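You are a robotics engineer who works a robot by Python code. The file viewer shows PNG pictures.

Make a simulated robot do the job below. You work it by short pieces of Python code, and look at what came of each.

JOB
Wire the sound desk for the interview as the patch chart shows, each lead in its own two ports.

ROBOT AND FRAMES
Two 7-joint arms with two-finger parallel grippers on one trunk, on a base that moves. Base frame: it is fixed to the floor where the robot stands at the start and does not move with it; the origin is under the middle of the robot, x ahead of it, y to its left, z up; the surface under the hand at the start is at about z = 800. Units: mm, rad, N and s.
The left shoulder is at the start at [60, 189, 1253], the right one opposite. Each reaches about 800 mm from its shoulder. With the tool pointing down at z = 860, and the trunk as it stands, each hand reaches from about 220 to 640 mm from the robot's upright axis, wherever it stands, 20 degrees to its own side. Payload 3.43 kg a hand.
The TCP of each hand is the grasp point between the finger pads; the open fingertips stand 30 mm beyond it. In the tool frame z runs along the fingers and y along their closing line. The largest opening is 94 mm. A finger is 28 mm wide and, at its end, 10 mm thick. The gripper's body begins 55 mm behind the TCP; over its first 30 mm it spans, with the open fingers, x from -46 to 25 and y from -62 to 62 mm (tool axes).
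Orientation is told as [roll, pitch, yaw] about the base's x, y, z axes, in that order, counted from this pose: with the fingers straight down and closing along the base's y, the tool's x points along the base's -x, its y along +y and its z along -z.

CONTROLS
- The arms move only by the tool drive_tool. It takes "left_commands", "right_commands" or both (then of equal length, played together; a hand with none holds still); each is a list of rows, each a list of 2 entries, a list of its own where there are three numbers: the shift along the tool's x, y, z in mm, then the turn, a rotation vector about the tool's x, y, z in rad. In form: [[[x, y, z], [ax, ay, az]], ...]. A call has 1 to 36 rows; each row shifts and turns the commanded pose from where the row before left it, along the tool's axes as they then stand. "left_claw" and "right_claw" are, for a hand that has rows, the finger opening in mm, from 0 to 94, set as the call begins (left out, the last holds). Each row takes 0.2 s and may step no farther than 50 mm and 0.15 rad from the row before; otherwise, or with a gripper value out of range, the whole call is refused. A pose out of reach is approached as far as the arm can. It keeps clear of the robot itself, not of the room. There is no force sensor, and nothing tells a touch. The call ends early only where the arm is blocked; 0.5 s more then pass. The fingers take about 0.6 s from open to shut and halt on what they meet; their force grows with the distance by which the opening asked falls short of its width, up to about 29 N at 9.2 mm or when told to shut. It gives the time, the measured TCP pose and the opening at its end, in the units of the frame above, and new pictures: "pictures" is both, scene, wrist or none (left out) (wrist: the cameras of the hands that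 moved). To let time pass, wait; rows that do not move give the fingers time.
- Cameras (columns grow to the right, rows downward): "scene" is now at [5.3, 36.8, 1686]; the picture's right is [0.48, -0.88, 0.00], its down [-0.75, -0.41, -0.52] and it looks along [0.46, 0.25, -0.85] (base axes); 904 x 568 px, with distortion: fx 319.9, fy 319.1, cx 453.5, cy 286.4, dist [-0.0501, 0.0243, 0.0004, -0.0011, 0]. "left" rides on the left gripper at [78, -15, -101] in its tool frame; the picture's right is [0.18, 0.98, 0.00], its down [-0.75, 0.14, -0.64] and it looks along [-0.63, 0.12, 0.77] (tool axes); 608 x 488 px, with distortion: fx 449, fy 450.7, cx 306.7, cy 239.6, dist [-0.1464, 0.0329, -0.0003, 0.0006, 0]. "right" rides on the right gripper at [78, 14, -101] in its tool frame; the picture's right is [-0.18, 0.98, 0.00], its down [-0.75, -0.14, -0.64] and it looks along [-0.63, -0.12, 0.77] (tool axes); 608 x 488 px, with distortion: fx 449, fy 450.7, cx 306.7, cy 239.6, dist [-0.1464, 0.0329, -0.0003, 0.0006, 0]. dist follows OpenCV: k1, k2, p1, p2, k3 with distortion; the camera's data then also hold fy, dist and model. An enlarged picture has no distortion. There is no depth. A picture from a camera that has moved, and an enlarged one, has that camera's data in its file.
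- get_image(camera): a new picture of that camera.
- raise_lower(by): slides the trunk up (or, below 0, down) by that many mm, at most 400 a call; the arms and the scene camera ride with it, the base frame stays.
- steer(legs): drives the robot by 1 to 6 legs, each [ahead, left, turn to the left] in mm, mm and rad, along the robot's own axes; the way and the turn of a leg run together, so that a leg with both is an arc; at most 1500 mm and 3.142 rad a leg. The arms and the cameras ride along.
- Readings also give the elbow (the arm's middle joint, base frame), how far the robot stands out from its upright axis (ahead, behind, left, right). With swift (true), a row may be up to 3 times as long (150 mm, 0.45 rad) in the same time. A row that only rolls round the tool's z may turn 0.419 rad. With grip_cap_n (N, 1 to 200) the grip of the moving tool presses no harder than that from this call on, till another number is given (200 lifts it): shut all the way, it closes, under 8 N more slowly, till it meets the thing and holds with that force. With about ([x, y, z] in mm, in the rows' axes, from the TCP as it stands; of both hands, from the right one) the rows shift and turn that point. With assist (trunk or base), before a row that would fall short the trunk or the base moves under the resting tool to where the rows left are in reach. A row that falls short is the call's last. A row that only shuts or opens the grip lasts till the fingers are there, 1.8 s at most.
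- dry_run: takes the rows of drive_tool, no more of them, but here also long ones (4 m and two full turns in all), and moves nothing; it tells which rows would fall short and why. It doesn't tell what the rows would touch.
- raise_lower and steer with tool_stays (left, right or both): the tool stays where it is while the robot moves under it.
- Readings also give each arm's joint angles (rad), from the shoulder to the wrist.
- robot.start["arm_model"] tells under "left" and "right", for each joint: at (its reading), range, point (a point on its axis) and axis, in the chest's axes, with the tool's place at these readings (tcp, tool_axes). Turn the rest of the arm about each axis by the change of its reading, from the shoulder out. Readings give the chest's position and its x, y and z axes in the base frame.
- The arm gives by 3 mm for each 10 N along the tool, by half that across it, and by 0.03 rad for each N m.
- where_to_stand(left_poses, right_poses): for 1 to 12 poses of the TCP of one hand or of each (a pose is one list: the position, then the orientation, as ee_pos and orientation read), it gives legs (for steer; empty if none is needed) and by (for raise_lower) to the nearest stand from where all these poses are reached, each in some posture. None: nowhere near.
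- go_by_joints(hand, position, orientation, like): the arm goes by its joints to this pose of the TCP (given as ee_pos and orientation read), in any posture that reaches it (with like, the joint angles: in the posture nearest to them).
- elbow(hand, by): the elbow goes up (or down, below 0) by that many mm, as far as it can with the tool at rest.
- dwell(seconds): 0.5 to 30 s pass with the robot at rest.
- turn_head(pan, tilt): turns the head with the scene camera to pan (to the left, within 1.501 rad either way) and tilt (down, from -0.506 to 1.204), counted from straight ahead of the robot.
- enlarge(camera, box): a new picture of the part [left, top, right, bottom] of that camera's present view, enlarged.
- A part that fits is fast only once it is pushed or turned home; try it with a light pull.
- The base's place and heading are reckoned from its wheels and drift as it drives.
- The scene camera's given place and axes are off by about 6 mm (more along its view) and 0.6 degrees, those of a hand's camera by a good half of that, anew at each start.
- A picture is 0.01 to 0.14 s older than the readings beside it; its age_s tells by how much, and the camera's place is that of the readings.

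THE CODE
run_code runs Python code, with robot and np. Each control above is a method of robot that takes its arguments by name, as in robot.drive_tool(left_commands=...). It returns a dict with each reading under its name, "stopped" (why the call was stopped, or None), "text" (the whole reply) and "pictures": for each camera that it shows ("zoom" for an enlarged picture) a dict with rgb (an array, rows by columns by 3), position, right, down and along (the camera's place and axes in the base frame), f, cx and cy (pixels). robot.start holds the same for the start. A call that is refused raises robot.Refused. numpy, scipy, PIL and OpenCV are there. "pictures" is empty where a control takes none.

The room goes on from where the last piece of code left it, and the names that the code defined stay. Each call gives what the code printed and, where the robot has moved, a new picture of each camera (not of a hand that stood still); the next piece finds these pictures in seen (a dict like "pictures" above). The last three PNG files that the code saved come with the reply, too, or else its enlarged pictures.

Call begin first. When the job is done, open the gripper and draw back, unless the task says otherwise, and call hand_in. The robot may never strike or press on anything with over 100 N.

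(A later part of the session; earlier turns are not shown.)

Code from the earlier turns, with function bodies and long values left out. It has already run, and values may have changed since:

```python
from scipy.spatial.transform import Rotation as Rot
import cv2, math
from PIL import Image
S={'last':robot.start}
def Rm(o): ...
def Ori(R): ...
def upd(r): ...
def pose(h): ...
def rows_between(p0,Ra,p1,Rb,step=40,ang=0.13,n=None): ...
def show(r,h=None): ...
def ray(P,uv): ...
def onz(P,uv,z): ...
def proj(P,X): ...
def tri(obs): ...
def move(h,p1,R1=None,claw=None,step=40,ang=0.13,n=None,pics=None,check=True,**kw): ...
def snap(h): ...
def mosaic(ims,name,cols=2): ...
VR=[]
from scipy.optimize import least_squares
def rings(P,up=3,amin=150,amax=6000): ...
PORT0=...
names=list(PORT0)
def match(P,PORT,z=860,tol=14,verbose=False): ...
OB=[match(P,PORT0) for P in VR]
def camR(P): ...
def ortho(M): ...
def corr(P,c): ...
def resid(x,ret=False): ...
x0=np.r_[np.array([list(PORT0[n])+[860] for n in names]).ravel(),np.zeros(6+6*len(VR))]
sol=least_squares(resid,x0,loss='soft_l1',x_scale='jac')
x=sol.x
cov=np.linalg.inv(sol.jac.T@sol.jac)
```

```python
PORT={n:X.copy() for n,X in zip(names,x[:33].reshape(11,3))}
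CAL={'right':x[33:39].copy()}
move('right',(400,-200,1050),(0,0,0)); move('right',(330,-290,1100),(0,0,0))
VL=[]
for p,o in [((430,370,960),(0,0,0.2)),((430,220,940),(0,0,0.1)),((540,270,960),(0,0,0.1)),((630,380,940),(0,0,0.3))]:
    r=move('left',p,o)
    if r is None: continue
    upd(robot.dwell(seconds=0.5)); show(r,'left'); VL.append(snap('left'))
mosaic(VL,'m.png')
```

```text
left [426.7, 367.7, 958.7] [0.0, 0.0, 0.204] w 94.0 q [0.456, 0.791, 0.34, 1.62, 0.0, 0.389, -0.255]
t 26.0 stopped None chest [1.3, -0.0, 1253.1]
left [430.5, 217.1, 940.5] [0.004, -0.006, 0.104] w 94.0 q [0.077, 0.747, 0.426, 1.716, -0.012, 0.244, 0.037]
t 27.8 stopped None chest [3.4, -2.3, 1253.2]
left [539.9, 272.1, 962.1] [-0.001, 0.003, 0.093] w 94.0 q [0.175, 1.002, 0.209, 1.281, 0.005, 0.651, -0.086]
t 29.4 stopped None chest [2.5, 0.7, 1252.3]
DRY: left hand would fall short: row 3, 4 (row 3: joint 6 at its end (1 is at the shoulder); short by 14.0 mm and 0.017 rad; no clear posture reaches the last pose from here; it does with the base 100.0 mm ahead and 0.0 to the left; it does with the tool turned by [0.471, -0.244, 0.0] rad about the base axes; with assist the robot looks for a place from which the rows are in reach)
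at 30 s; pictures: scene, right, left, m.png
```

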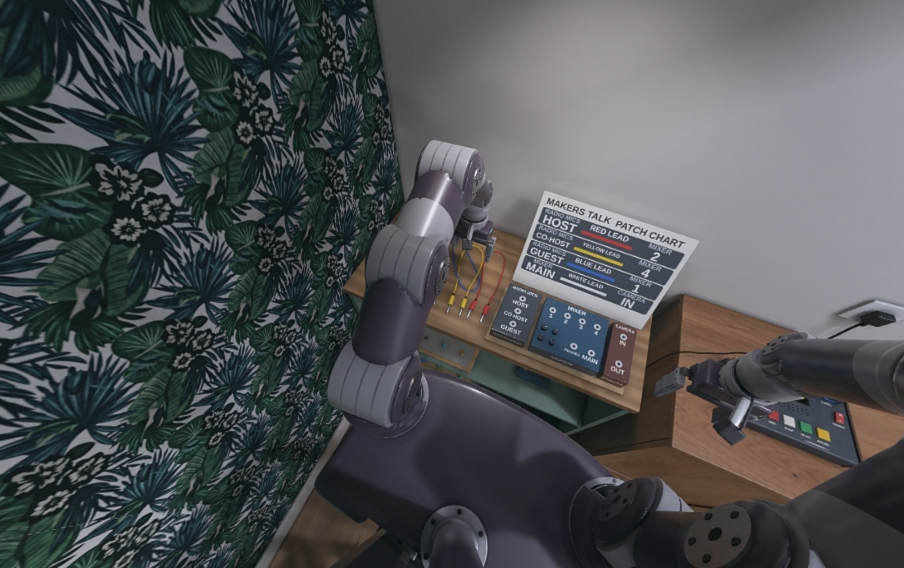

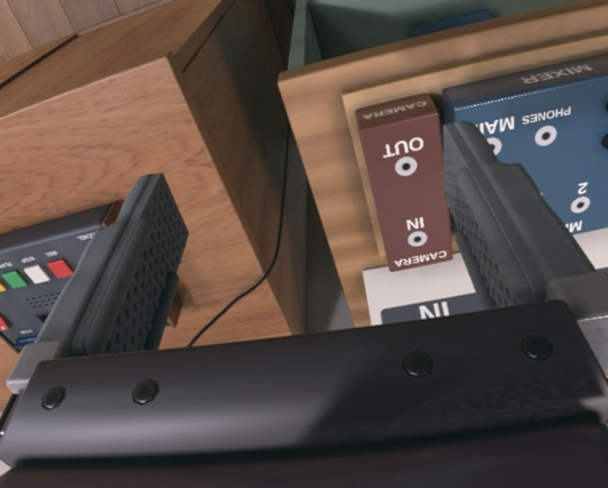

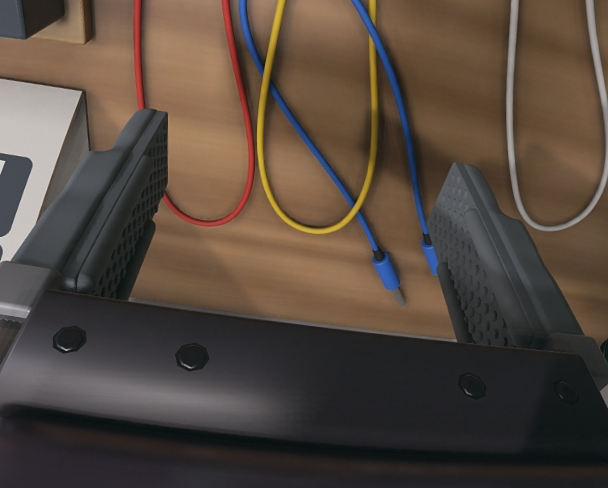

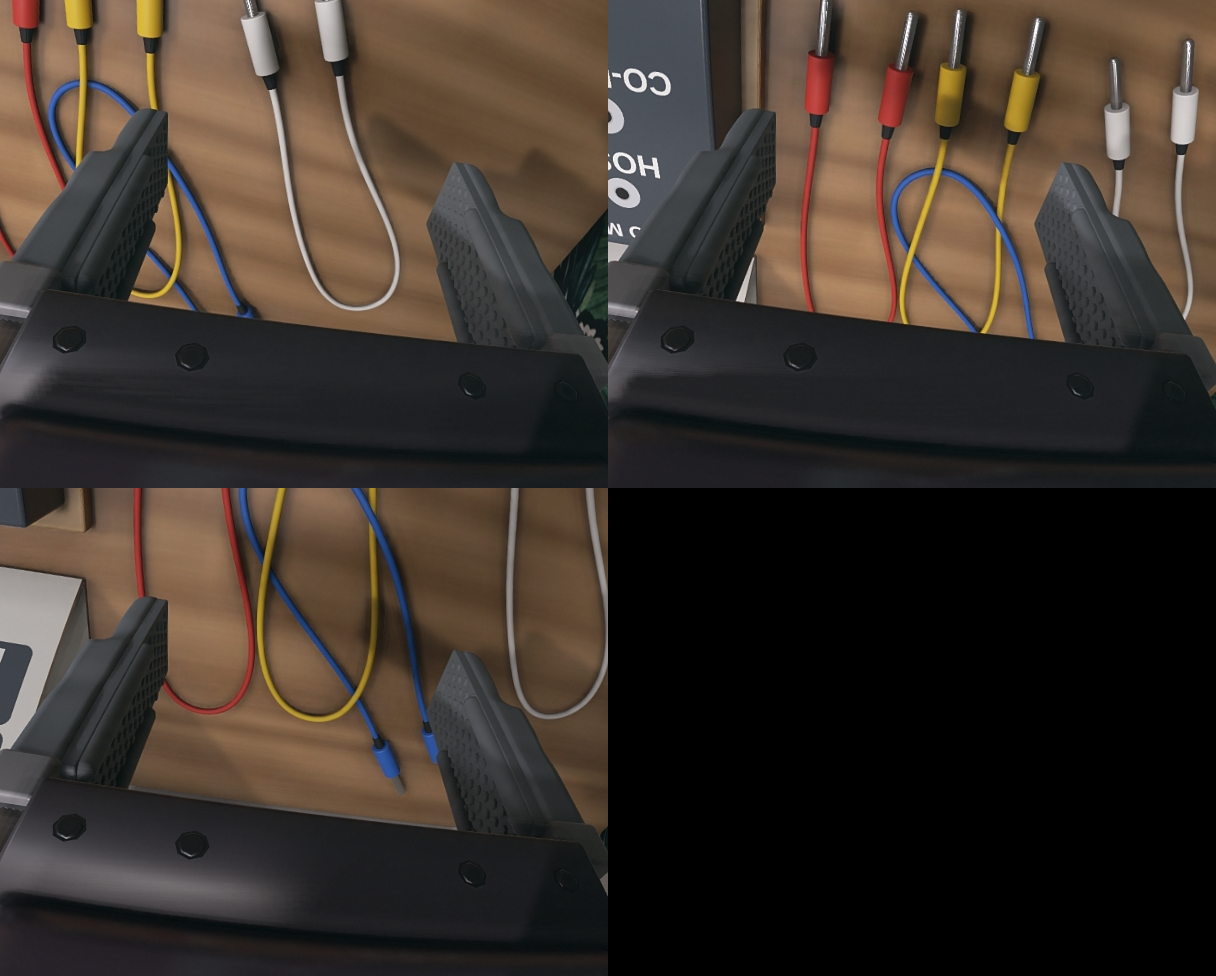

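```python
VL2=[]
for p,o in [((450,20,1000),(0,0,0.1)),((470,0,990),(0,0,-0.7)),((450,20,980),(0,0,0.8)),((490,20,980),(0,0.25,0.0)),((440,20,970),(0.3,-0.1,0.0)),((440,20,970),(-0.3,-0.1,0.0)),((450,30,960),(0,-0.35,0.0)),((470,30,950),(0,-0.65,0.0))]:
    r=move('left',p,o)
    if r is None: continue
    r=upd(robot.dwell(seconds=0.5)); show(r,'left'); VL2.append(snap('left'))
mosaic(VL2,'m.png',3)
```

```text
left [452.2, 21.1, 997.5] [0.006, 0.001, 0.103] w 94.0 q [-0.403, 0.726, 0.323, 1.571, -0.007, 0.525, 0.511]
t 32.9 stopped None chest [1.5, -1.2, 1252.8]
left [467.0, 0.1, 990.7] [-0.007, -0.004, -0.698] w 94.0 q [-0.429, 0.801, 0.298, 1.468, 0.01, 0.569, -0.278]
t 35.2 stopped None chest [1.6, -1.3, 1252.8]
left [452.4, 20.8, 981.8] [0.004, -0.005, 0.797] w 94.0 q [-0.408, 0.756, 0.36, 1.534, -0.01, 0.494, 1.215]
t 38.9 stopped None chest [1.5, -1.2, 1252.8]
left [489.9, 19.9, 977.2] [0.0, 0.249, -0.001] w 94.0 q [-0.337, 1.091, 0.094, 1.232, 0.101, 0.96, 0.269]
t 41.3 stopped None chest [1.8, -0.5, 1255.8]
left [440.0, 22.0, 970.9] [0.298, -0.1, -0.001] w 94.0 q [-0.562, 0.845, 0.297, 1.555, -0.564, 0.597, 1.072]
t 43.1 stopped None chest [1.4, -1.9, 1254.4]
left [439.9, 20.1, 970.5] [-0.3, -0.1, 0.004] w 94.0 q [-0.293, 0.572, 0.67, 1.543, 0.998, 0.309, -0.672]
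t 45.1 stopped None chest [1.5, -1.4, 1254.4]
left [450.2, 30.3, 959.9] [0.004, -0.352, -0.002] w 94.0 q [-0.464, 0.702, 0.457, 1.758, 1.037, -0.183, -0.592]
t 46.8 stopped None chest [1.7, -1.7, 1254.4]
left [472.3, 28.4, 950.1] [-0.006, -0.648, 0.003] w 94.0 q [-0.508, 0.548, 0.89, 1.52, 0.656, -0.496, -0.176]
t 48.4 stopped None chest [2.1, -1.1, 1251.2]
at 48 s; pictures: scene, left, m.png
```

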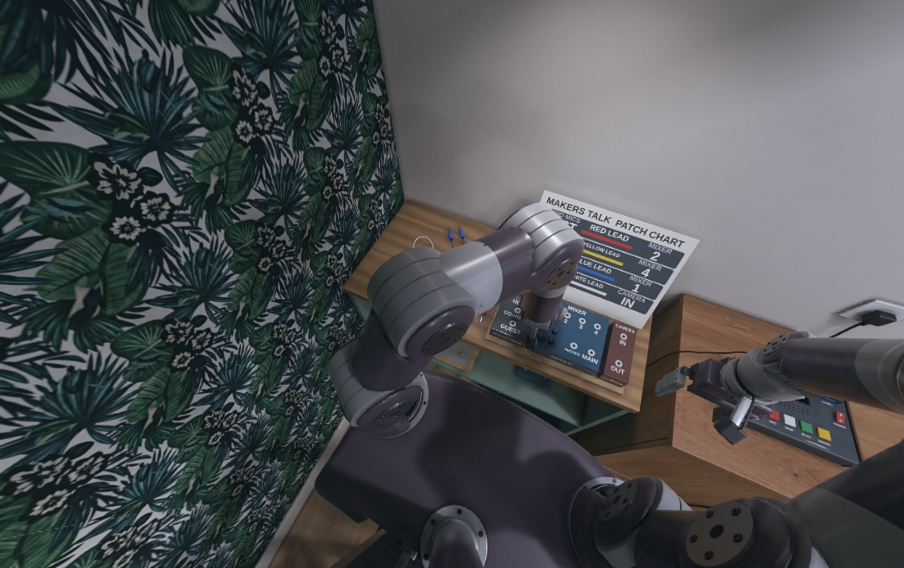

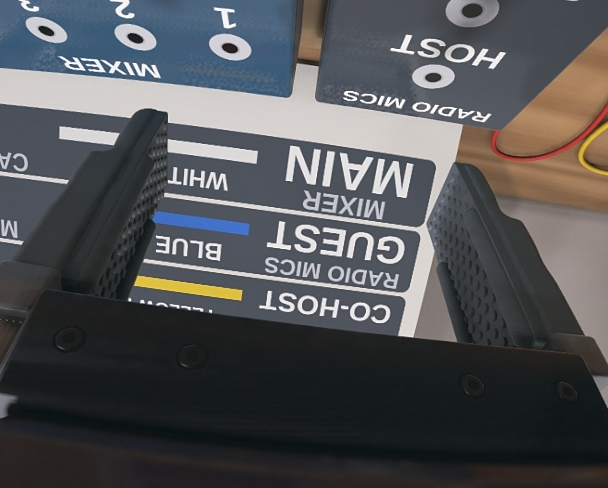

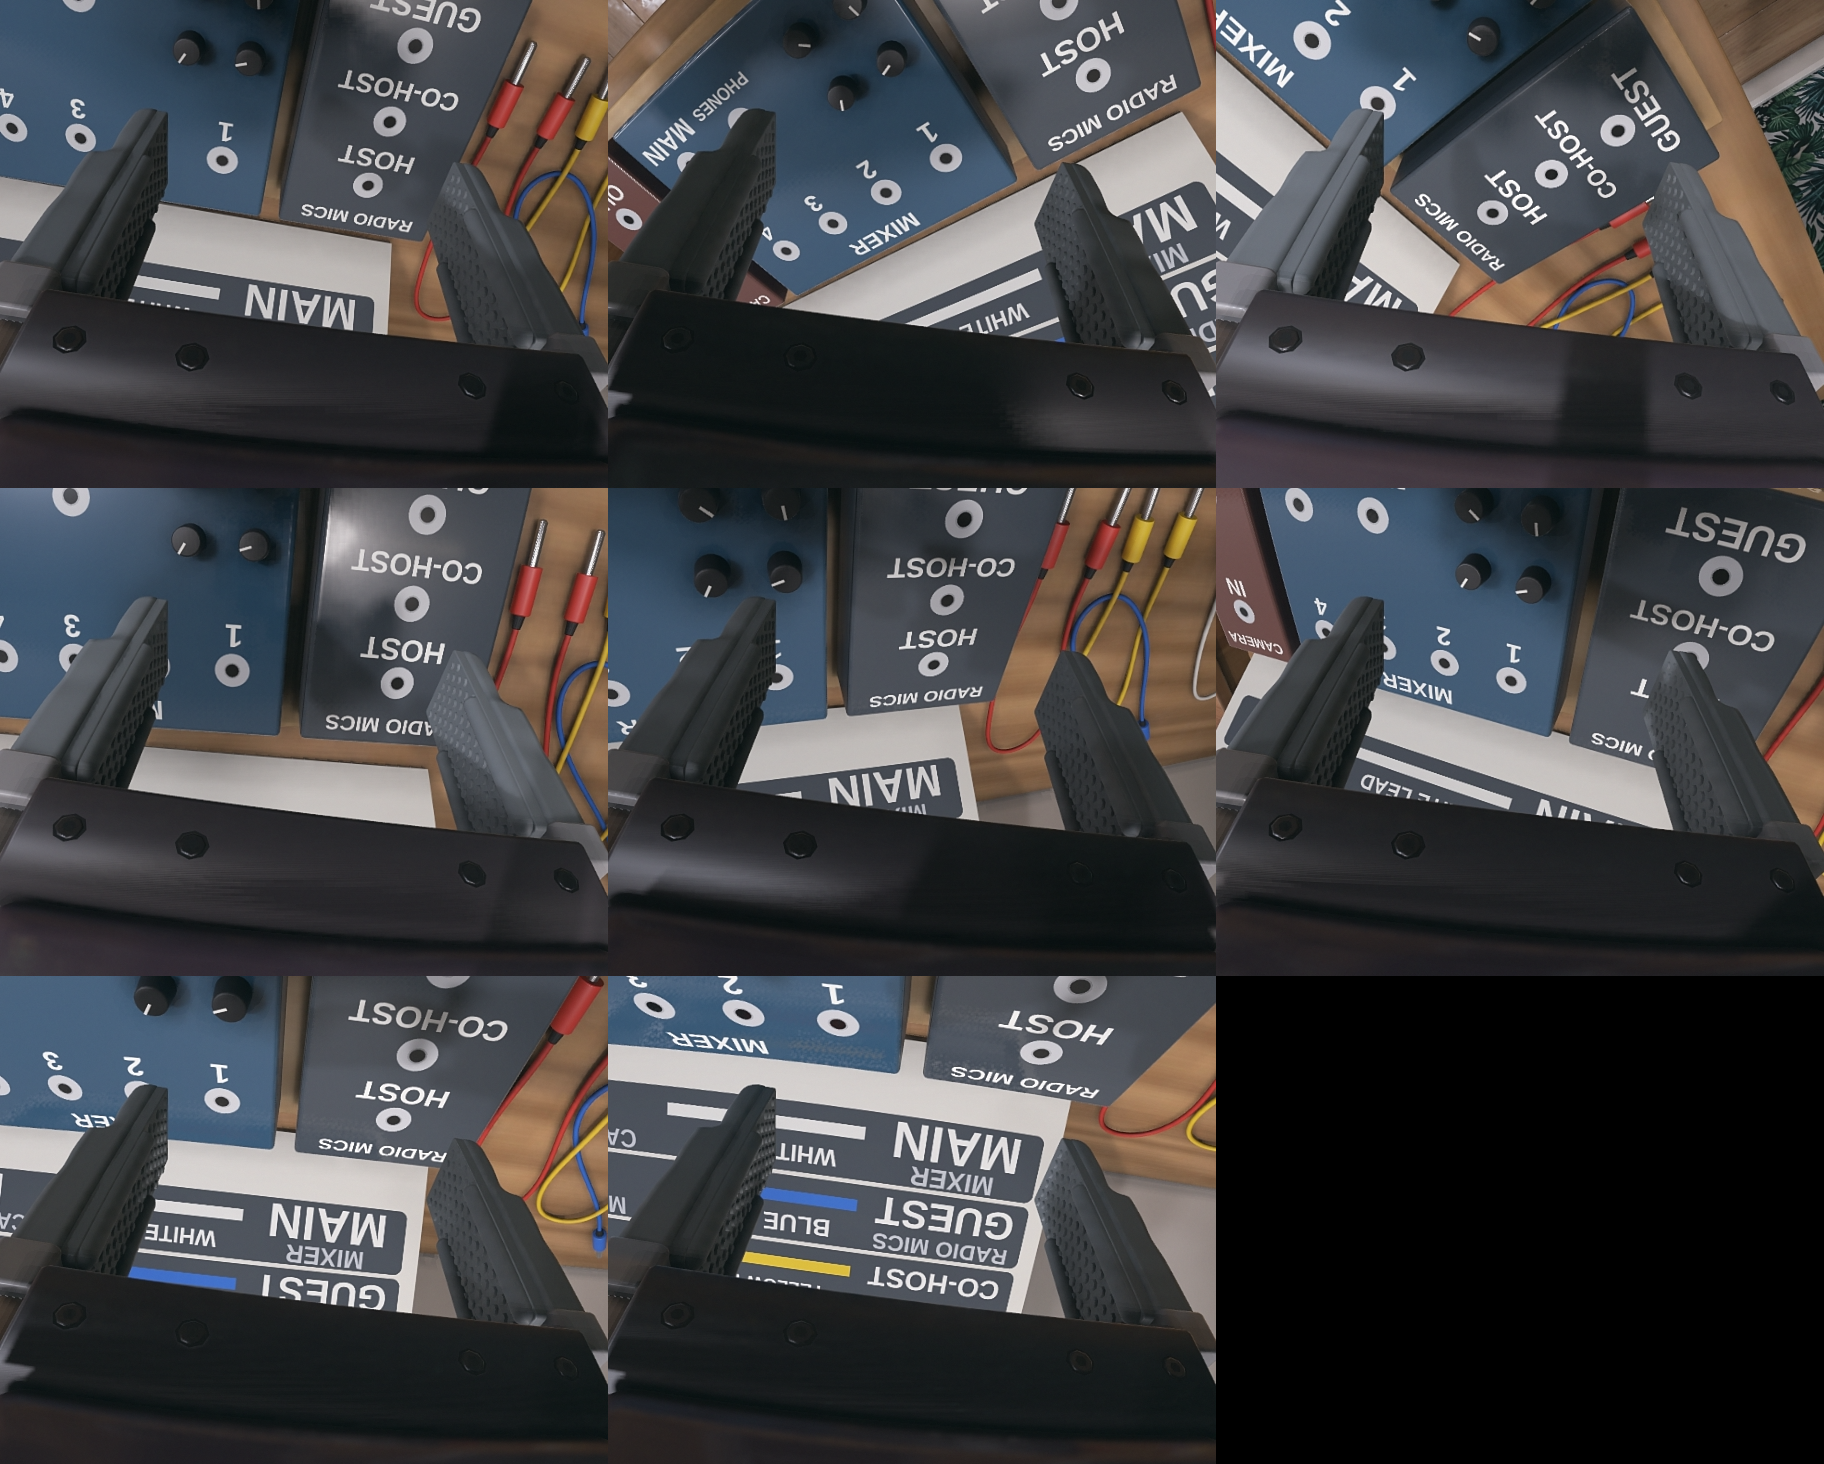

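```python
ALL=VR+VL2
OBA=[match(P,PORT) for P in ALL]
print([len(o) for o in OBA])
NOM={}
for h,V in (('right',VR),('left',VL+VL2)):
    t=np.mean([P['R'].T@(P['position']-P['tcp']) for P in V],0); Rc=ortho(np.mean([P['R'].T@camR(P) for P in V],0))
    NOM[h]=(t,Rc); print(h,t,Rc.T)
def toolfromcam(P):
    t,Rc=NOM[P['hand']]; R=ortho(camR(P))@Rc.T
    return P['position']-R@t,R
def mk(P,p,R,mount):
    Q=dict(P); Q['position']=p+R@mount[0]; Q['right'],Q['down'],Q['along']=(R@mount[1]).T; return Q
def mount_of(h,c):
    t,Rc=NOM[h]; return t+c[:3],Rc@Rot.from_rotvec(c[3:6]).as_matrix()
TC=[toolfromcam(P) for P in ALL]
def resid2(x,ret=False,s1=0.6,s2=0.6):
    X=np.c_[x[:22].reshape(11,2),np.full(11,x[22])]; cs={'right':x[23:29],'left':x[29:35]}; pv=x[35:].reshape(-1,6); r=[];a=[];b=[]
    for P,o,d,(pc,Rc) in zip(ALL,OBA,pv,TC):
        p=P['tcp']+d[:3]; R=Rot.from_rotvec(d[3:]).as_matrix()@P['R']
        Q=mk(P,p,R,mount_of(P['hand'],cs[P['hand']]))
        if o: r+=list(((proj(Q,[X[names.index(n)] for n in o])-np.array([e[:2] for e in o.values()]))/0.2).ravel())
        a.append(d); b.append(np.r_[p-pc,Rot.from_matrix(R@Rc.T).as_rotvec()])
    a=np.array(a);b=np.array(b)
    if ret: return np.array(r)*0.2,a,b
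    for c in cs.values(): r+=list(c[:3]/2.5)+list(c[3:]/0.006)
    w=np.array([1,1,1,1/0.003,1/0.003,1/0.003])
    return np.r_[r,(a*w/s1).ravel(),(b*w/s2).ravel()]
x0=np.r_[np.array([PORT[n][:2] for n in names]).ravel(),860,np.zeros(12+6*len(ALL))]
sol=least_squares(resid2,x0,loss='soft_l1',x_scale='jac'); x=sol.x
r_,a,b=resid2(x,True); print('rms',r_.std(),np.abs(r_).max(),'tcp dev',a.std(0)*[1,1,1,1e3,1e3,1e3],'cam dev',b.std(0)*[1,1,1,1e3,1e3,1e3])
print(x[:22].reshape(11,2),x[22]); print(x[23:29],x[29:35])
cov=np.linalg.inv(sol.jac.T@sol.jac); print(np.sqrt(np.diag(cov))[[0,1,22,23,24,25,29,30,31,32,33,34]])
```

```text
[6, 9, 7, 6, 6, 7, 6, 6, 4, 6, 5, 5, 6, 4, 4, 3, 6, 4, 4]
right [  77.564   14.16  -100.871] [[-0.184  0.983  0.001]
 [-0.754 -0.141 -0.642]
 [-0.631 -0.119  0.767]]
left [  77.25   -14.015 -100.884] [[ 0.184  0.983 -0.   ]
 [-0.754  0.141 -0.642]
 [-0.631  0.119  0.767]]
rms 0.07060398395603691 0.4014310690334355 tcp dev [0.467 0.508 0.765 0.783 0.788 1.026] cam dev [0.539 0.574 0.636 0.681 0.76  1.051]
[[ 514.971   82.436]
 [ 470.158   78.456]
 [ 425.308   74.546]
 [ 523.241  -10.197]
 [ 527.161  -54.025]
 [ 531.059  -97.84 ]
 [ 534.961 -141.665]
 [ 445.964 -100.423]
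 [ 450.371 -149.194]
 [ 541.631 -216.377]
 [ 457.018 -223.853]] 860.391733464077
[ 3.864  2.072 -2.573  0.011  0.002 -0.   ] [ 2.349 -1.005 -1.328 -0.008  0.002 -0.005]
[0.448 0.484 0.576 0.489 0.494 0.615 0.549 0.527 0.615 0.002 0.002 0.001]
at 48 s; pictures: none, as the robot has not moved
```

```python
PORT={n:np.r_[X,x[22]] for n,X in zip(names,x[:22].reshape(11,2))}
MOUNT={'right':mount_of('right',x[23:29]),'left':mount_of('left',x[29:35])}
def fix(P,h):
    P=dict(P); P['hand']=h; tcp,R=pose(h)
    pc,Rc=toolfromcam(P)
    P['tcp']=(tcp+pc)/2; P['R']=ortho(R+Rc)
    return mk(P,P['tcp'],P['R'],MOUNT[h])
def look(h,box=None):
    if box is None: P=robot.get_image(camera=h)['pictures'][h]
    else: P=robot.enlarge(camera=h,box=[int(b) for b in box])['pictures']['zoom']
    return fix(P,h) if h!='scene' else P
def rest(s=0.5): return upd(robot.dwell(seconds=s))
move('left',(420,120,970),(0,-0.1,0.1))
r=move('left',(405,200,900),(0,0,0.15)); rest(); show(S['last'],'left')
A=look('left'); Az=look('left',[160,10,440,235])
r=move('left',(440,220,890),(0,0.3,0.15)); rest(); show(S['last'],'left')
B=look('left'); Bz=look('left',[130,0,410,225])
print(Az['rgb'].shape,Az['f'])
Image.fromarray(Az['rgb']).save('a.png');Image.fromarray(Bz['rgb']).save('b.png')
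```

```text
DRY: left hand would fall short: row 5 (row 5: the arm can't take that pose from this posture; short by 8.0 mm and 0.035 rad; another posture of the arm reaches the last pose; with assist the robot looks for a place from which the rows are in reach)
left [403.3, 200.5, 900.6] [-0.01, -0.003, 0.147] w 94.0 q [0.04, 1.143, -0.152, 2.115, 0.288, 0.03, -0.18]
t 51.6 stopped None chest [2.5, 0.2, 1252.9]
left [439.7, 219.9, 889.9] [0.001, 0.298, 0.149] w 94.0 q [0.091, 1.354, -0.258, 1.689, 0.024, 0.653, 0.035]
t 53.2 stopped None chest [1.9, 0.5, 1253.3]
(486, 608, 3) 920.4
at 53 s; pictures: scene, left, a.png, b.png
```

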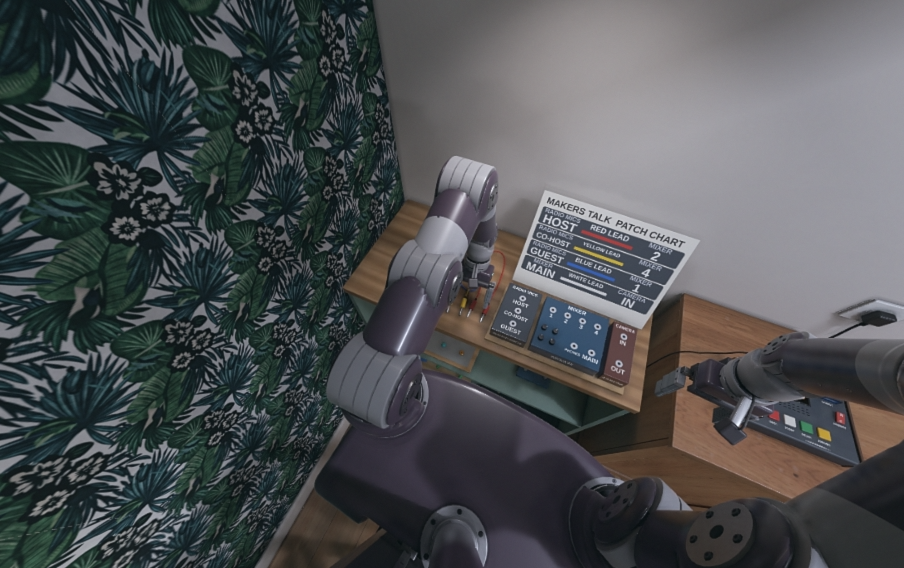

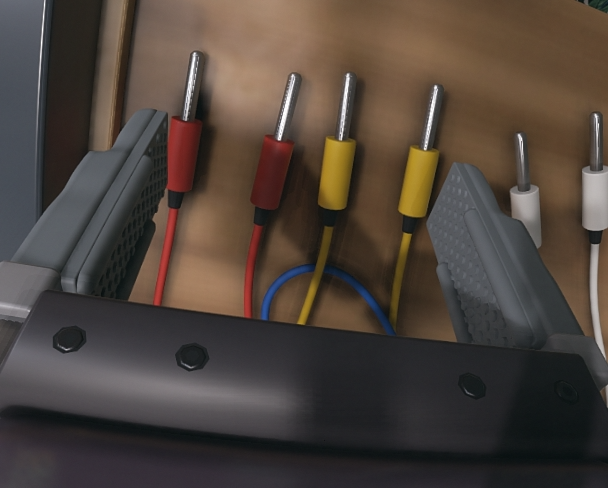

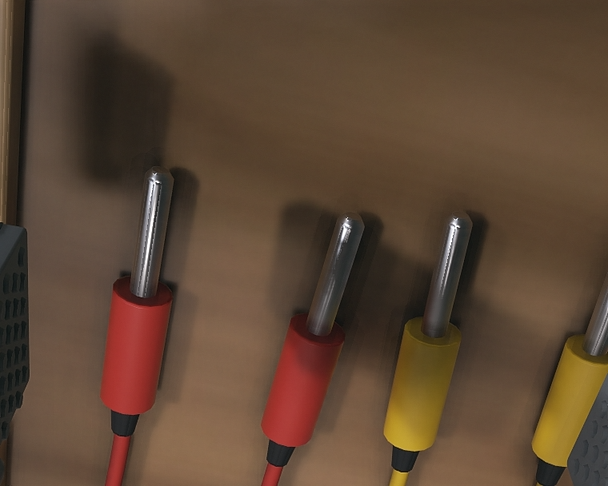

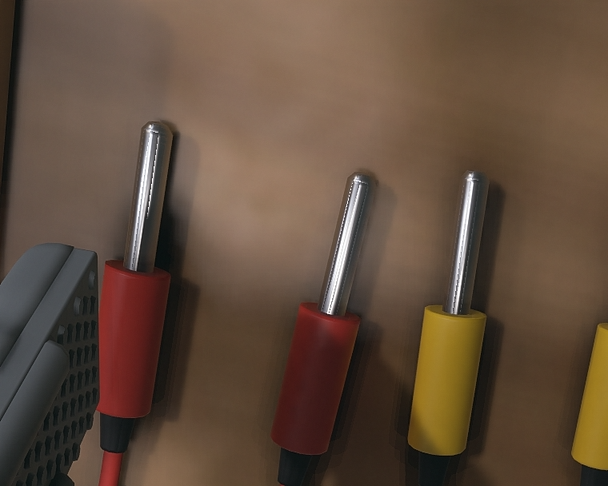

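```python
class Stop(Exception): pass
def move(h,p1,R1=None,claw=None,step=40,ang=0.13,n=None,pics=None,check=True,**kw):
    p0,Ra=pose(h)
    if R1 is None: R1=Ra
    R1=np.array(R1)
    if R1.shape==(3,): R1=Rm(R1)
    rows=rows_between(p0,Ra,np.array(p1,float),R1,step,ang,n)
    return play(h,rows,claw,pics,check,**kw)
def play(h,rows,claw=None,pics=None,check=True,**kw):
    out=None
    for i in range(0,len(rows),36):
        a={h+'_commands':rows[i:i+36]}
        if check:
            t=robot.dry_run(**a)['text']
            if 'every row is in reach' not in t: raise Stop('DRY: '+t)
        if claw is not None: a[h+'_claw']=claw
        if pics: a['pictures']=pics
        out=upd(robot.drive_tool(**a,**kw))
        if out['stopped']: show(out,h); raise Stop('STOPPED '+str(out['stopped']))
    return out
for nm,pts in {'R1':[((159,166),(156,120)),((143,293),(138,267)),((126,408),(124,411)),((123,433),(114,449))],
               'R2':[((353,211),(362,172)),((319,331),(331,312)),((285,440),(300,449))],
               'YR':[((461,211),(475,170)),((434,333),(455,312)),((408,444),(437,450))]}.items():
    X=[tri([(Az,a),(Bz,b)]) for a,b in pts]; print(nm,X)
    print([np.linalg.norm(X[i][0]-X[i+1][0]).round(1) for i in range(len(X)-1)])
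for P,a,b in [(Az,(107,340),(165,349)),(Bz,(417,380),(476,386)),(Bz,(453,250),(480,253)),(Az,(139,230),(166,234))]:
    va,vb=ray(P,[a,b]); X=onz(P,[(np.array(a)+b)/2],807)[0]; print(np.linalg.norm(va-vb)*np.linalg.norm(X-P['position']))
# finger corners in the left picture
for y,s in ((-47,'-'),(47,'+')):
    for xx in (14,-14):
        print(y,xx,proj(B,B['tcp']+B['R']@np.array([xx,y,30.])))
```

```text
R1 [(array([408.4, 164.7, 806.4]), [0.2, 0.2]), (array([437.7, 168.1, 809.2]), [0.1, 0.1]), (array([469.6, 171.7, 811. ]), [0.7, 0.7]), (array([480. , 171.8, 808.5]), [0.0, 0.0])]
[np.float64(29.6), np.float64(32.2), np.float64(10.7)]
R2 [(array([404.3, 207.7, 805.1]), [0.2, 0.2]), (array([434. , 210.2, 808.1]), [0.2, 0.2]), (array([466.2, 212.5, 810.5]), [0.2, 0.2])]
[np.float64(30.0), np.float64(32.4)]
YR [(array([396.2, 230.4, 805.3]), [0.2, 0.2]), (array([425.4, 236.6, 807.8]), [0.2, 0.2]), (array([456.6, 243.1, 810.5]), [0.1, 0.1])]
[np.float64(30.0), np.float64(32.0)]
14.083954708982544
13.726200218844124
5.941702589630864
6.007751254531337
-47 14 [[169.061 109.114]]
-47 -14 [[168.54  182.166]]
47 14 [[449.562 158.283]]
47 -14 [[421.612 221.914]]
at 53 s; pictures: none, as the robot has not moved
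```

```python
TZ=801.0
Zv=np.array([0,0,1.])
def rad(d): return math.radians(d)
def hv(az): return np.array([math.cos(rad(az)),math.sin(rad(az)),0])
def Rpick(az,th):
    a=hv(az); z=math.sin(rad(th))*a-math.cos(rad(th))*Zv; x=math.cos(rad(th))*a+math.sin(rad(th))*Zv
    return np.stack([x,np.cross(z,x),z],1)
def Rins(az,th): return Rpick(az+180,th-90)
CORN=np.array([-14,0,30.])
def pathrows(h,poses,step=40,ang=0.13,long=False):
    p,R=pose(h); rows=[]
    for p1,R1 in poses:
        p1=np.array(p1,float)
        rows+=rows_between(p,R,p1,R1,step,ang,1 if long else None); p,R=p1,R1
    return rows
def dry(h,poses):
    return robot.dry_run(**{h+'_commands':pathrows(h,poses,long=True)})['text']
def path(h,poses,step=40,ang=0.13,**kw):
    t=dry(h,poses)
    if 'every row is in reach' not in t: raise Stop('DRY: '+t)
    return play(h,pathrows(h,poses,step,ang),check=False,**kw)
def atcorner(c,R): return (np.array(c,float)-R@CORN,R)
seq=[((453,170,880),Rpick(186,0)),((453,170,833),Rpick(186,0)),((453,170,920),Rpick(186,0)),((460,120,920),Rpick(240,0)),((470,80,920),Rpick(295,0)),((470,80,893),Rpick(295,0))]
c=np.array([470,80,862.])-hv(295)*6
seq+=[atcorner(c,Rpick(295,t)) for t in (15,30,47)]
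seq+=[atcorner(c+[0,0,80],Rpick(295,47)),((470,100,1000),Rpick(295,0)),((470,100,1000),Rpick(230,0)),((470,100,1000),Rpick(168,0)),((470,100,1000),Rins(-12,52)),((500,-54,960),Rins(0,52)),((510,-54,900),Rins(0,52))]
print(dry('left',seq))
AM=robot.start['arm_model']
def FK(h,q,chest=None):
    m=AM[h]; T=np.eye(4); pts=[]
    for i in range(7):
        ax=np.array(m['axis'][i]); ax=ax/np.linalg.norm(ax); pt=np.array(m['point'][i])
        pts.append(T[:3,:3]@pt+T[:3,3])
        Rr=Rot.from_rotvec(ax*(q[i]-m['at'][i])).as_matrix(); D=np.eye(4); D[:3,:3]=Rr; D[:3,3]=pt-Rr@pt; T=T@D
    ch=np.array(S['last']['chest position'] if chest is None else chest)
    return T[:3,:3]@np.array(m['tcp'])+T[:3,3]+ch, T[:3,:3]@np.array(m['tool_axes']).T, np.array(pts)+ch
print(FK('left',S['last']['left_joint angles'])[:2],pose('left'))
```

```text
every row is in reach
(array([438.51 , 219.605, 893.087]), array([[-0.946, -0.146, -0.288],
       [-0.141,  0.989, -0.04 ],
       [ 0.291,  0.003, -0.957]])) (array([439.7, 219.9, 889.9]), array([[-0.945, -0.148, -0.291],
       [-0.142,  0.989, -0.043],
       [ 0.294,  0.001, -0.956]]))
at 53 s; pictures: scene
```

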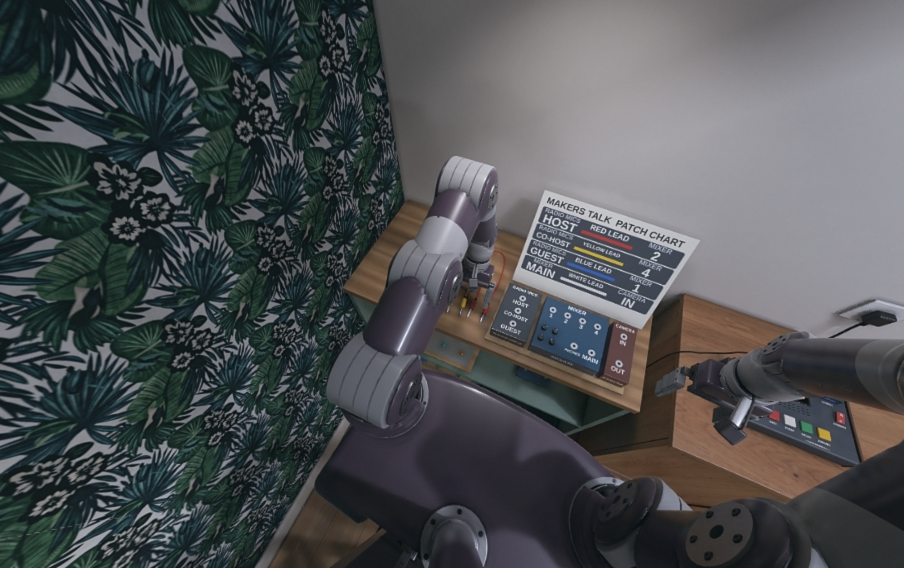

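```python
def viewpose(T,az,dep,dist,h='right',off=25):
    R=Rins(az+(7 if h=='right' else -7),dep+off)
    d=hv(az)*math.cos(rad(dep))-Zv*math.sin(rad(dep))
    C=np.array(T,float)-dist*d
    return C-R@MOUNT[h][0],R
vp=viewpose((500,-54,890),60,22,360); print(vp[0])
print(dry('right',[vp]))
path('right',[vp]); show(S['last'],'right')
path('left',[((470,150,1000),Rpick(175,0)),((470,100,1000),Rpick(168,0)),((470,100,1000),Rins(-12,52)),((500,-54,960),Rins(0,52)),((500,-54,935),Rins(0,52))],claw=14)
rest(); show(S['last'])
A=look('right'); Az=look('right',[170,30,440,246])
```

```text
[ 398.883 -229.65  1004.739]
every row is in reach
right [403.0, -233.6, 1004.9] [-0.002, -0.754, 1.167] w 93.8 q [0.546, 0.185, 1.309, 1.222, 1.052, 0.897, -2.594]
t 55.9 stopped None chest [2.6, 0.6, 1253.0]
left [498.3, -52.3, 934.6] [-0.005, -0.656, 0.001] w 13.7 q [-0.656, 1.199, -0.124, 1.859, 0.867, -0.508, -0.253]
right [403.4, -233.8, 1004.7] [0.0, -0.752, 1.165] w 93.8 q [0.543, 0.183, 1.309, 1.222, 1.056, 0.895, -2.59]
t 61.1 stopped None chest [1.5, -1.8, 1253.8]
at 61 s; pictures: scene, right, left, 117_zoom.png
```

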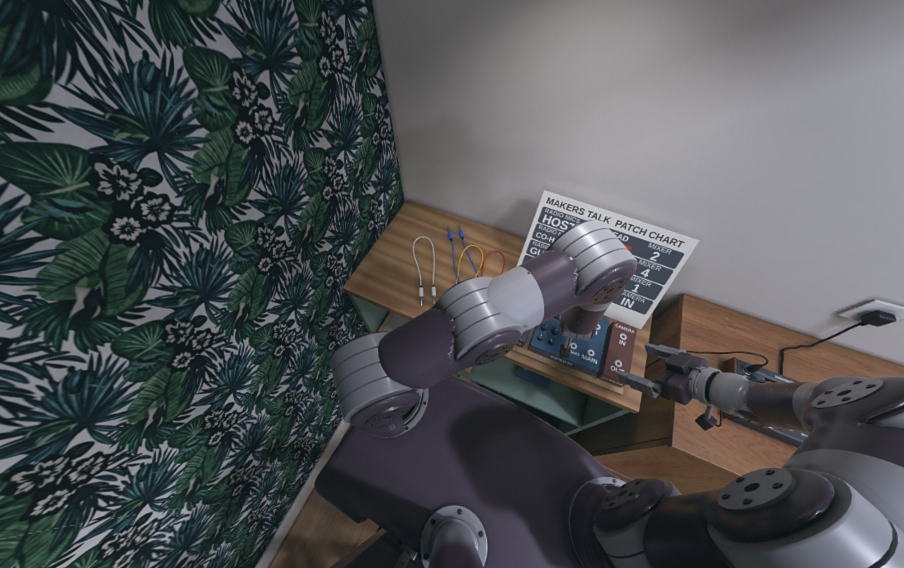

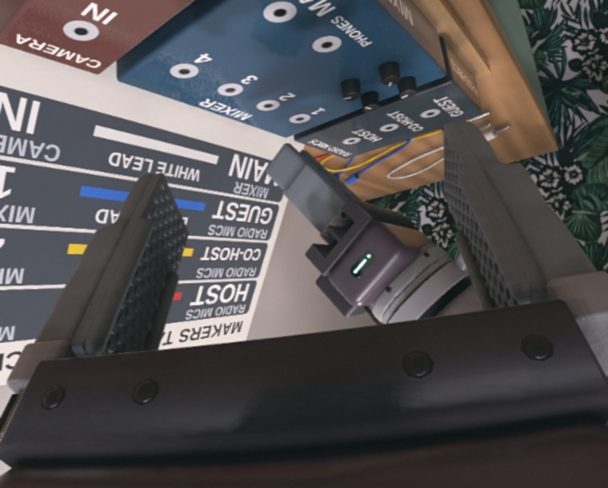

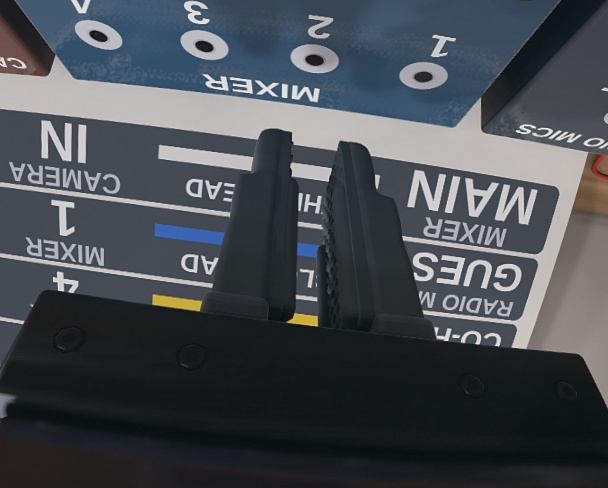

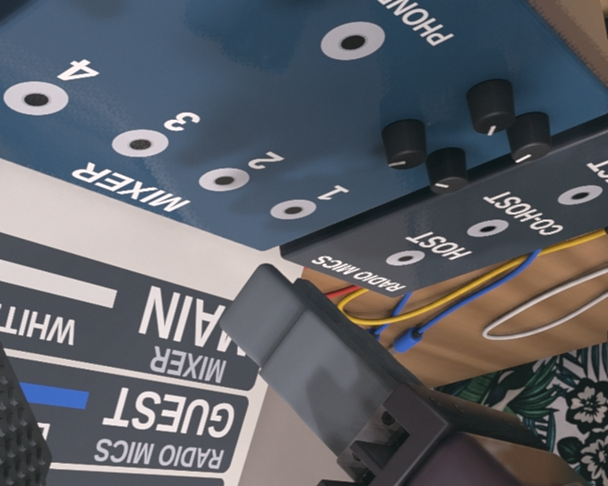

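```python
F=look('left',[190,110,440,350]); im=F['rgb'].astype(float); im=(255*(im/255)**0.5).astype(np.uint8).copy()
for y in (-6.85,6.85):
    pts=[F['tcp']+F['R']@np.array(v) for v in [(14,y,-25),(14,y,30),(-14,y,30),(-14,y,-25)]]
    cv2.polylines(im,[proj(F,pts).round().astype(np.int32)],False,(255,255,0),1)
Image.fromarray(im).save('a.png')
path('left',[((490,-20,980),Rins(-5,52)),((470,100,1000),Rins(-12,52)),((470,100,1000),Rpick(168,0)),((455,170,950),Rpick(186,0)),((454,170,875),Rpick(186,0))],claw=26)
rest(); show(S['last'],'left')
A=look('left'); Image.fromarray(A['rgb']).save('b.png')
```

```text
left [454.1, 167.9, 878.2] [0.003, -0.002, 0.109] w 25.9 q [-0.052, 1.19, -0.019, 1.777, -0.023, 0.19, 0.185]
t 66.0 stopped None chest [2.7, -0.3, 1253.8]
at 66 s; pictures: scene, left, a.png, b.png
```

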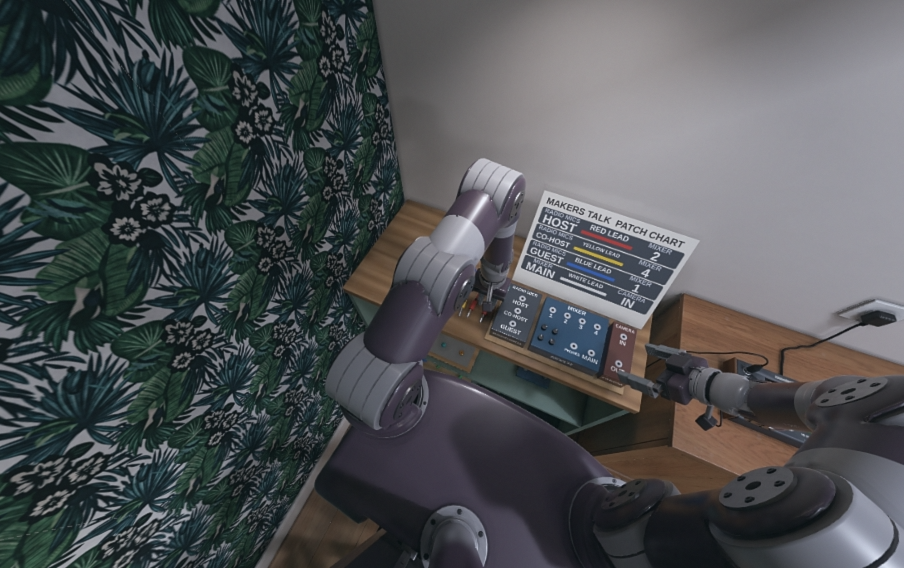

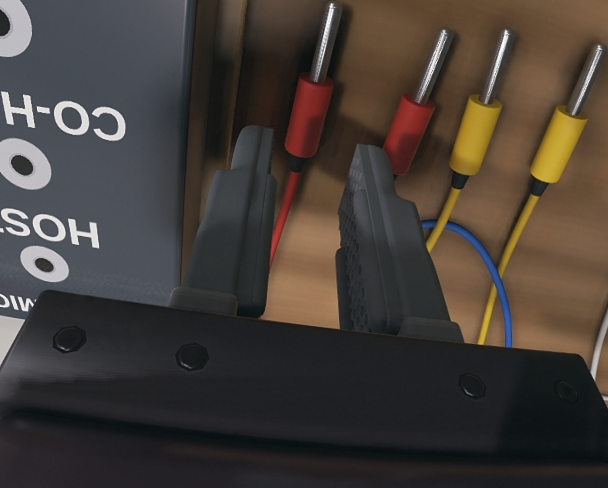

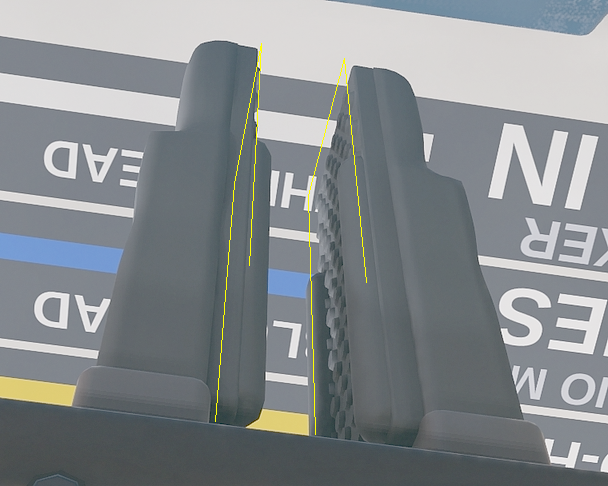

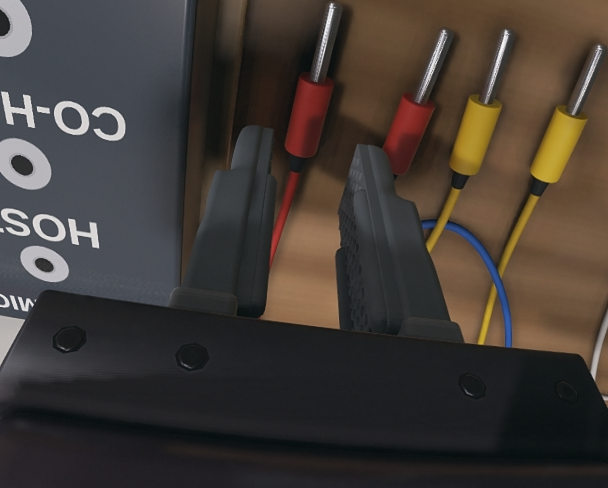

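```python
print('box edge',onz(A,[(196,20),(182,270)],860),'board',onz(A,[(243,20),(232,120)],812))
print('R1',onz(A,[(334,3)],805.5),onz(A,[(318,80)],808),onz(A,[(301,152)],810.5))
def best(h):
    P=look(h); return P['tcp'],P['R']
def nudge(h,p1,R1=None,n=None,step=15,claw=None,**kw):
    p0,Ra=best(h)
    if R1 is None: R1=Ra
    r=play(h,rows_between(p0,Ra,np.array(p1,float),R1,step,0.08,n),claw=claw,**kw); return r
Rg=Rpick(186.5,0)
nudge('left',(454,170,850),Rg); rest(); print(best('left')[0],Ori(best('left')[1]))
nudge('left',(454,170,834),Rg); rest(); print(best('left')[0],Ori(best('left')[1]))
```

```text
box edge [[412.06  125.651 860.   ]
 [501.771 133.923 860.   ]] board [[421.879 134.556 812.   ]
 [461.287 138.876 812.   ]]
R1 [[408.208 164.354 805.5  ]] [[436.82  167.512 808.   ]] [[468.123 170.047 810.5  ]]
[453.547 173.508 850.267] [-0.002 -0.002  0.11 ]
[455.972 166.583 832.86 ] [-0.001 -0.     0.115]
at 69 s; pictures: scene, left
```

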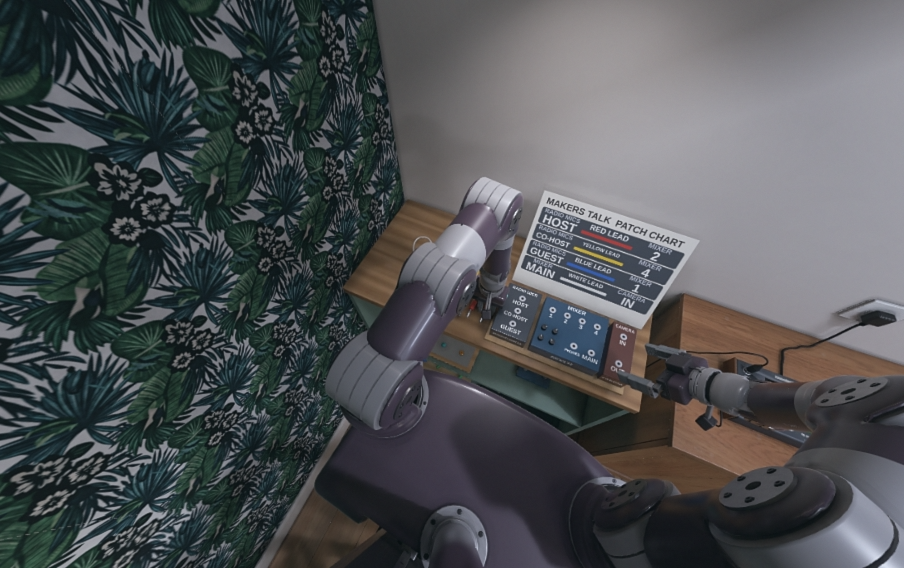

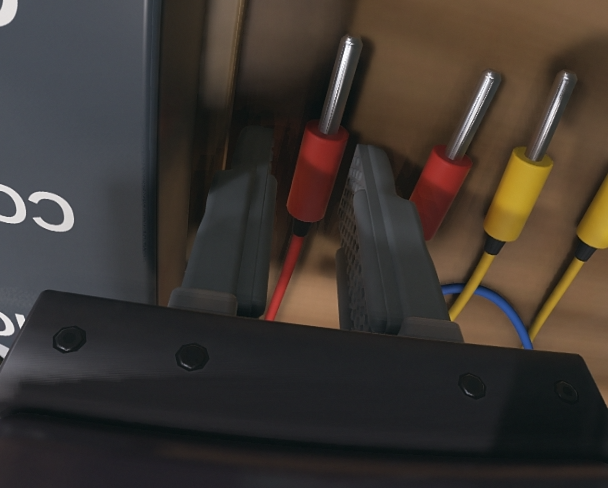

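```python
def track(P0,P1,box,pad=30):
    g0=cv2.cvtColor(P0['rgb'],cv2.COLOR_RGB2GRAY).astype(np.float32); g1=cv2.cvtColor(P1['rgb'],cv2.COLOR_RGB2GRAY).astype(np.float32)
    l,t,r,b=box; T=g0[t:b,l:r]; l2,t2=max(0,l-pad),max(0,t-pad)
    m=cv2.matchTemplate(g1[t2:b+pad,l2:r+pad],T,cv2.TM_CCOEFF_NORMED); _,v,_,(i,j)=cv2.minMaxLoc(m)
    def sub(a,b_,c): return 0.5*(a-c)/(a-2*b_+c)
    try: di=sub(m[j,i-1],m[j,i],m[j,i+1]); dj=sub(m[j-1,i],m[j,i],m[j+1,i])
    except IndexError: di=dj=0
    return np.array([l2+i+di-l,t2+j+dj-t])
def step(h,d,n=1,wait=0,**kw):
    p,R=pose(h); v=(R.T@np.array(d,float)/n).tolist()
    r=upd(robot.drive_tool(**{h+'_commands':[[v,[0,0,0]]]*n},**kw))
    if r['stopped']: print('STOPPED',r['stopped'])
    if wait: rest(wait)
    return r
P0=look('left'); X0=onz(P0,[(480,100)],807)[0]
for d in [(0,0,0),(0,1,0),(0,1,0),(0,1,0),(0,1,0),(0,0,0),(0,-1,0),(0,-1,0),(0,-1,0),(1,0,0),(1,0,0),(-1,0,0),(-1,0,0),(0,1,0)]:
    r=step('left',d); P1=look('left'); s=track(P0,P1,(455,60,515,150))
    print(d,(X0-onz(P0,[np.array((480,100))+s],807)[0])[:2].round(2),r['left_ee_pos'],P1['tcp'].round(1),r['time_s'])
```

```text
(0, 0, 0) [0.03 0.04] [455.5, 165.9, 833.1] [456.  166.6 832.9] 69.0
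(0, 1, 0) [0.15 0.42] [455.7, 166.3, 833.2] [456.2 167.  833.1] 69.4
(0, 1, 0) [-0.63  2.4 ] [455.8, 170.2, 831.7] [456.  170.2 831.5] 69.8
(0, 1, 0) [-0.49  3.91] [455.3, 171.1, 832.4] [455.4 171.4 832.4] 70.4
(0, 1, 0) [-0.74  4.9 ] [455.7, 173.7, 831.6] [455.9 173.  831.4] 70.9
(0, 0, 0) [-0.69  4.95] [455.7, 173.7, 831.7] [455.9 173.  831.5] 71.2
(0, -1, 0) [-0.95  3.06] [455.9, 170.7, 832.2] [455.6 170.  832.1] 72.4
(0, -1, 0) [-1.07  2.25] [454.9, 169.4, 831.2] [454.9 170.1 831.4] 72.9
(0, -1, 0) [-1.23  0.34] [453.6, 167.9, 831.4] [454.4 167.9 831.1] 73.5
(1, 0, 0) [0.44 0.57] [456.4, 168.8, 831.5] [456.4 168.8 831.4] 74.0
(1, 0, 0) [1.19 1.01] [456.7, 169.1, 831.7] [456.7 169.1 831.6] 74.5
(-1, 0, 0) [0.12 0.38] [455.9, 168.3, 832.0] [456.7 168.3 831.7] 75.1
(-1, 0, 0) [-0.57  0.08] [456.0, 168.2, 831.1] [455.9 167.5 831.8] 75.4
(0, 1, 0) [-0.62  1.39] [454.8, 168.4, 831.6] [455.3 168.9 831.4] 75.9
at 76 s; pictures: scene
```

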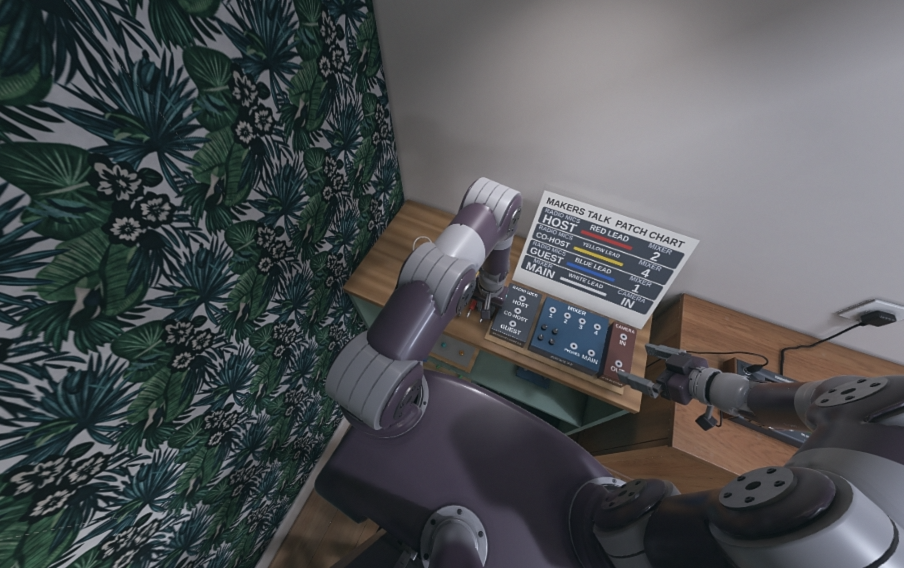

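```python
def grip(h,w,**kw):
    r=upd(robot.drive_tool(**{h+'_commands':[[[0,0,0],[0,0,0]]],h+'_claw':w},**kw)); print(h,'width',r[h+'_width'],r['stopped']); return r
grip('left',0); rest(); print(S['last']['left_width'])
A=look('left')
step('left',(0,0,90),n=4); rest(); show(S['last'],'left')
B=look('left'); mosaic([A,B],'m.png')
```

```text
left width 12.7 None
12.7
left [455.6, 170.4, 920.6] [0.0, 0.003, 0.116] w 12.7 q [-0.042, 1.056, -0.005, 1.841, 0.005, 0.25, 0.154]
t 78.8 stopped None chest [2.5, -0.3, 1253.8]
at 79 s; pictures: scene, left, m.png
```

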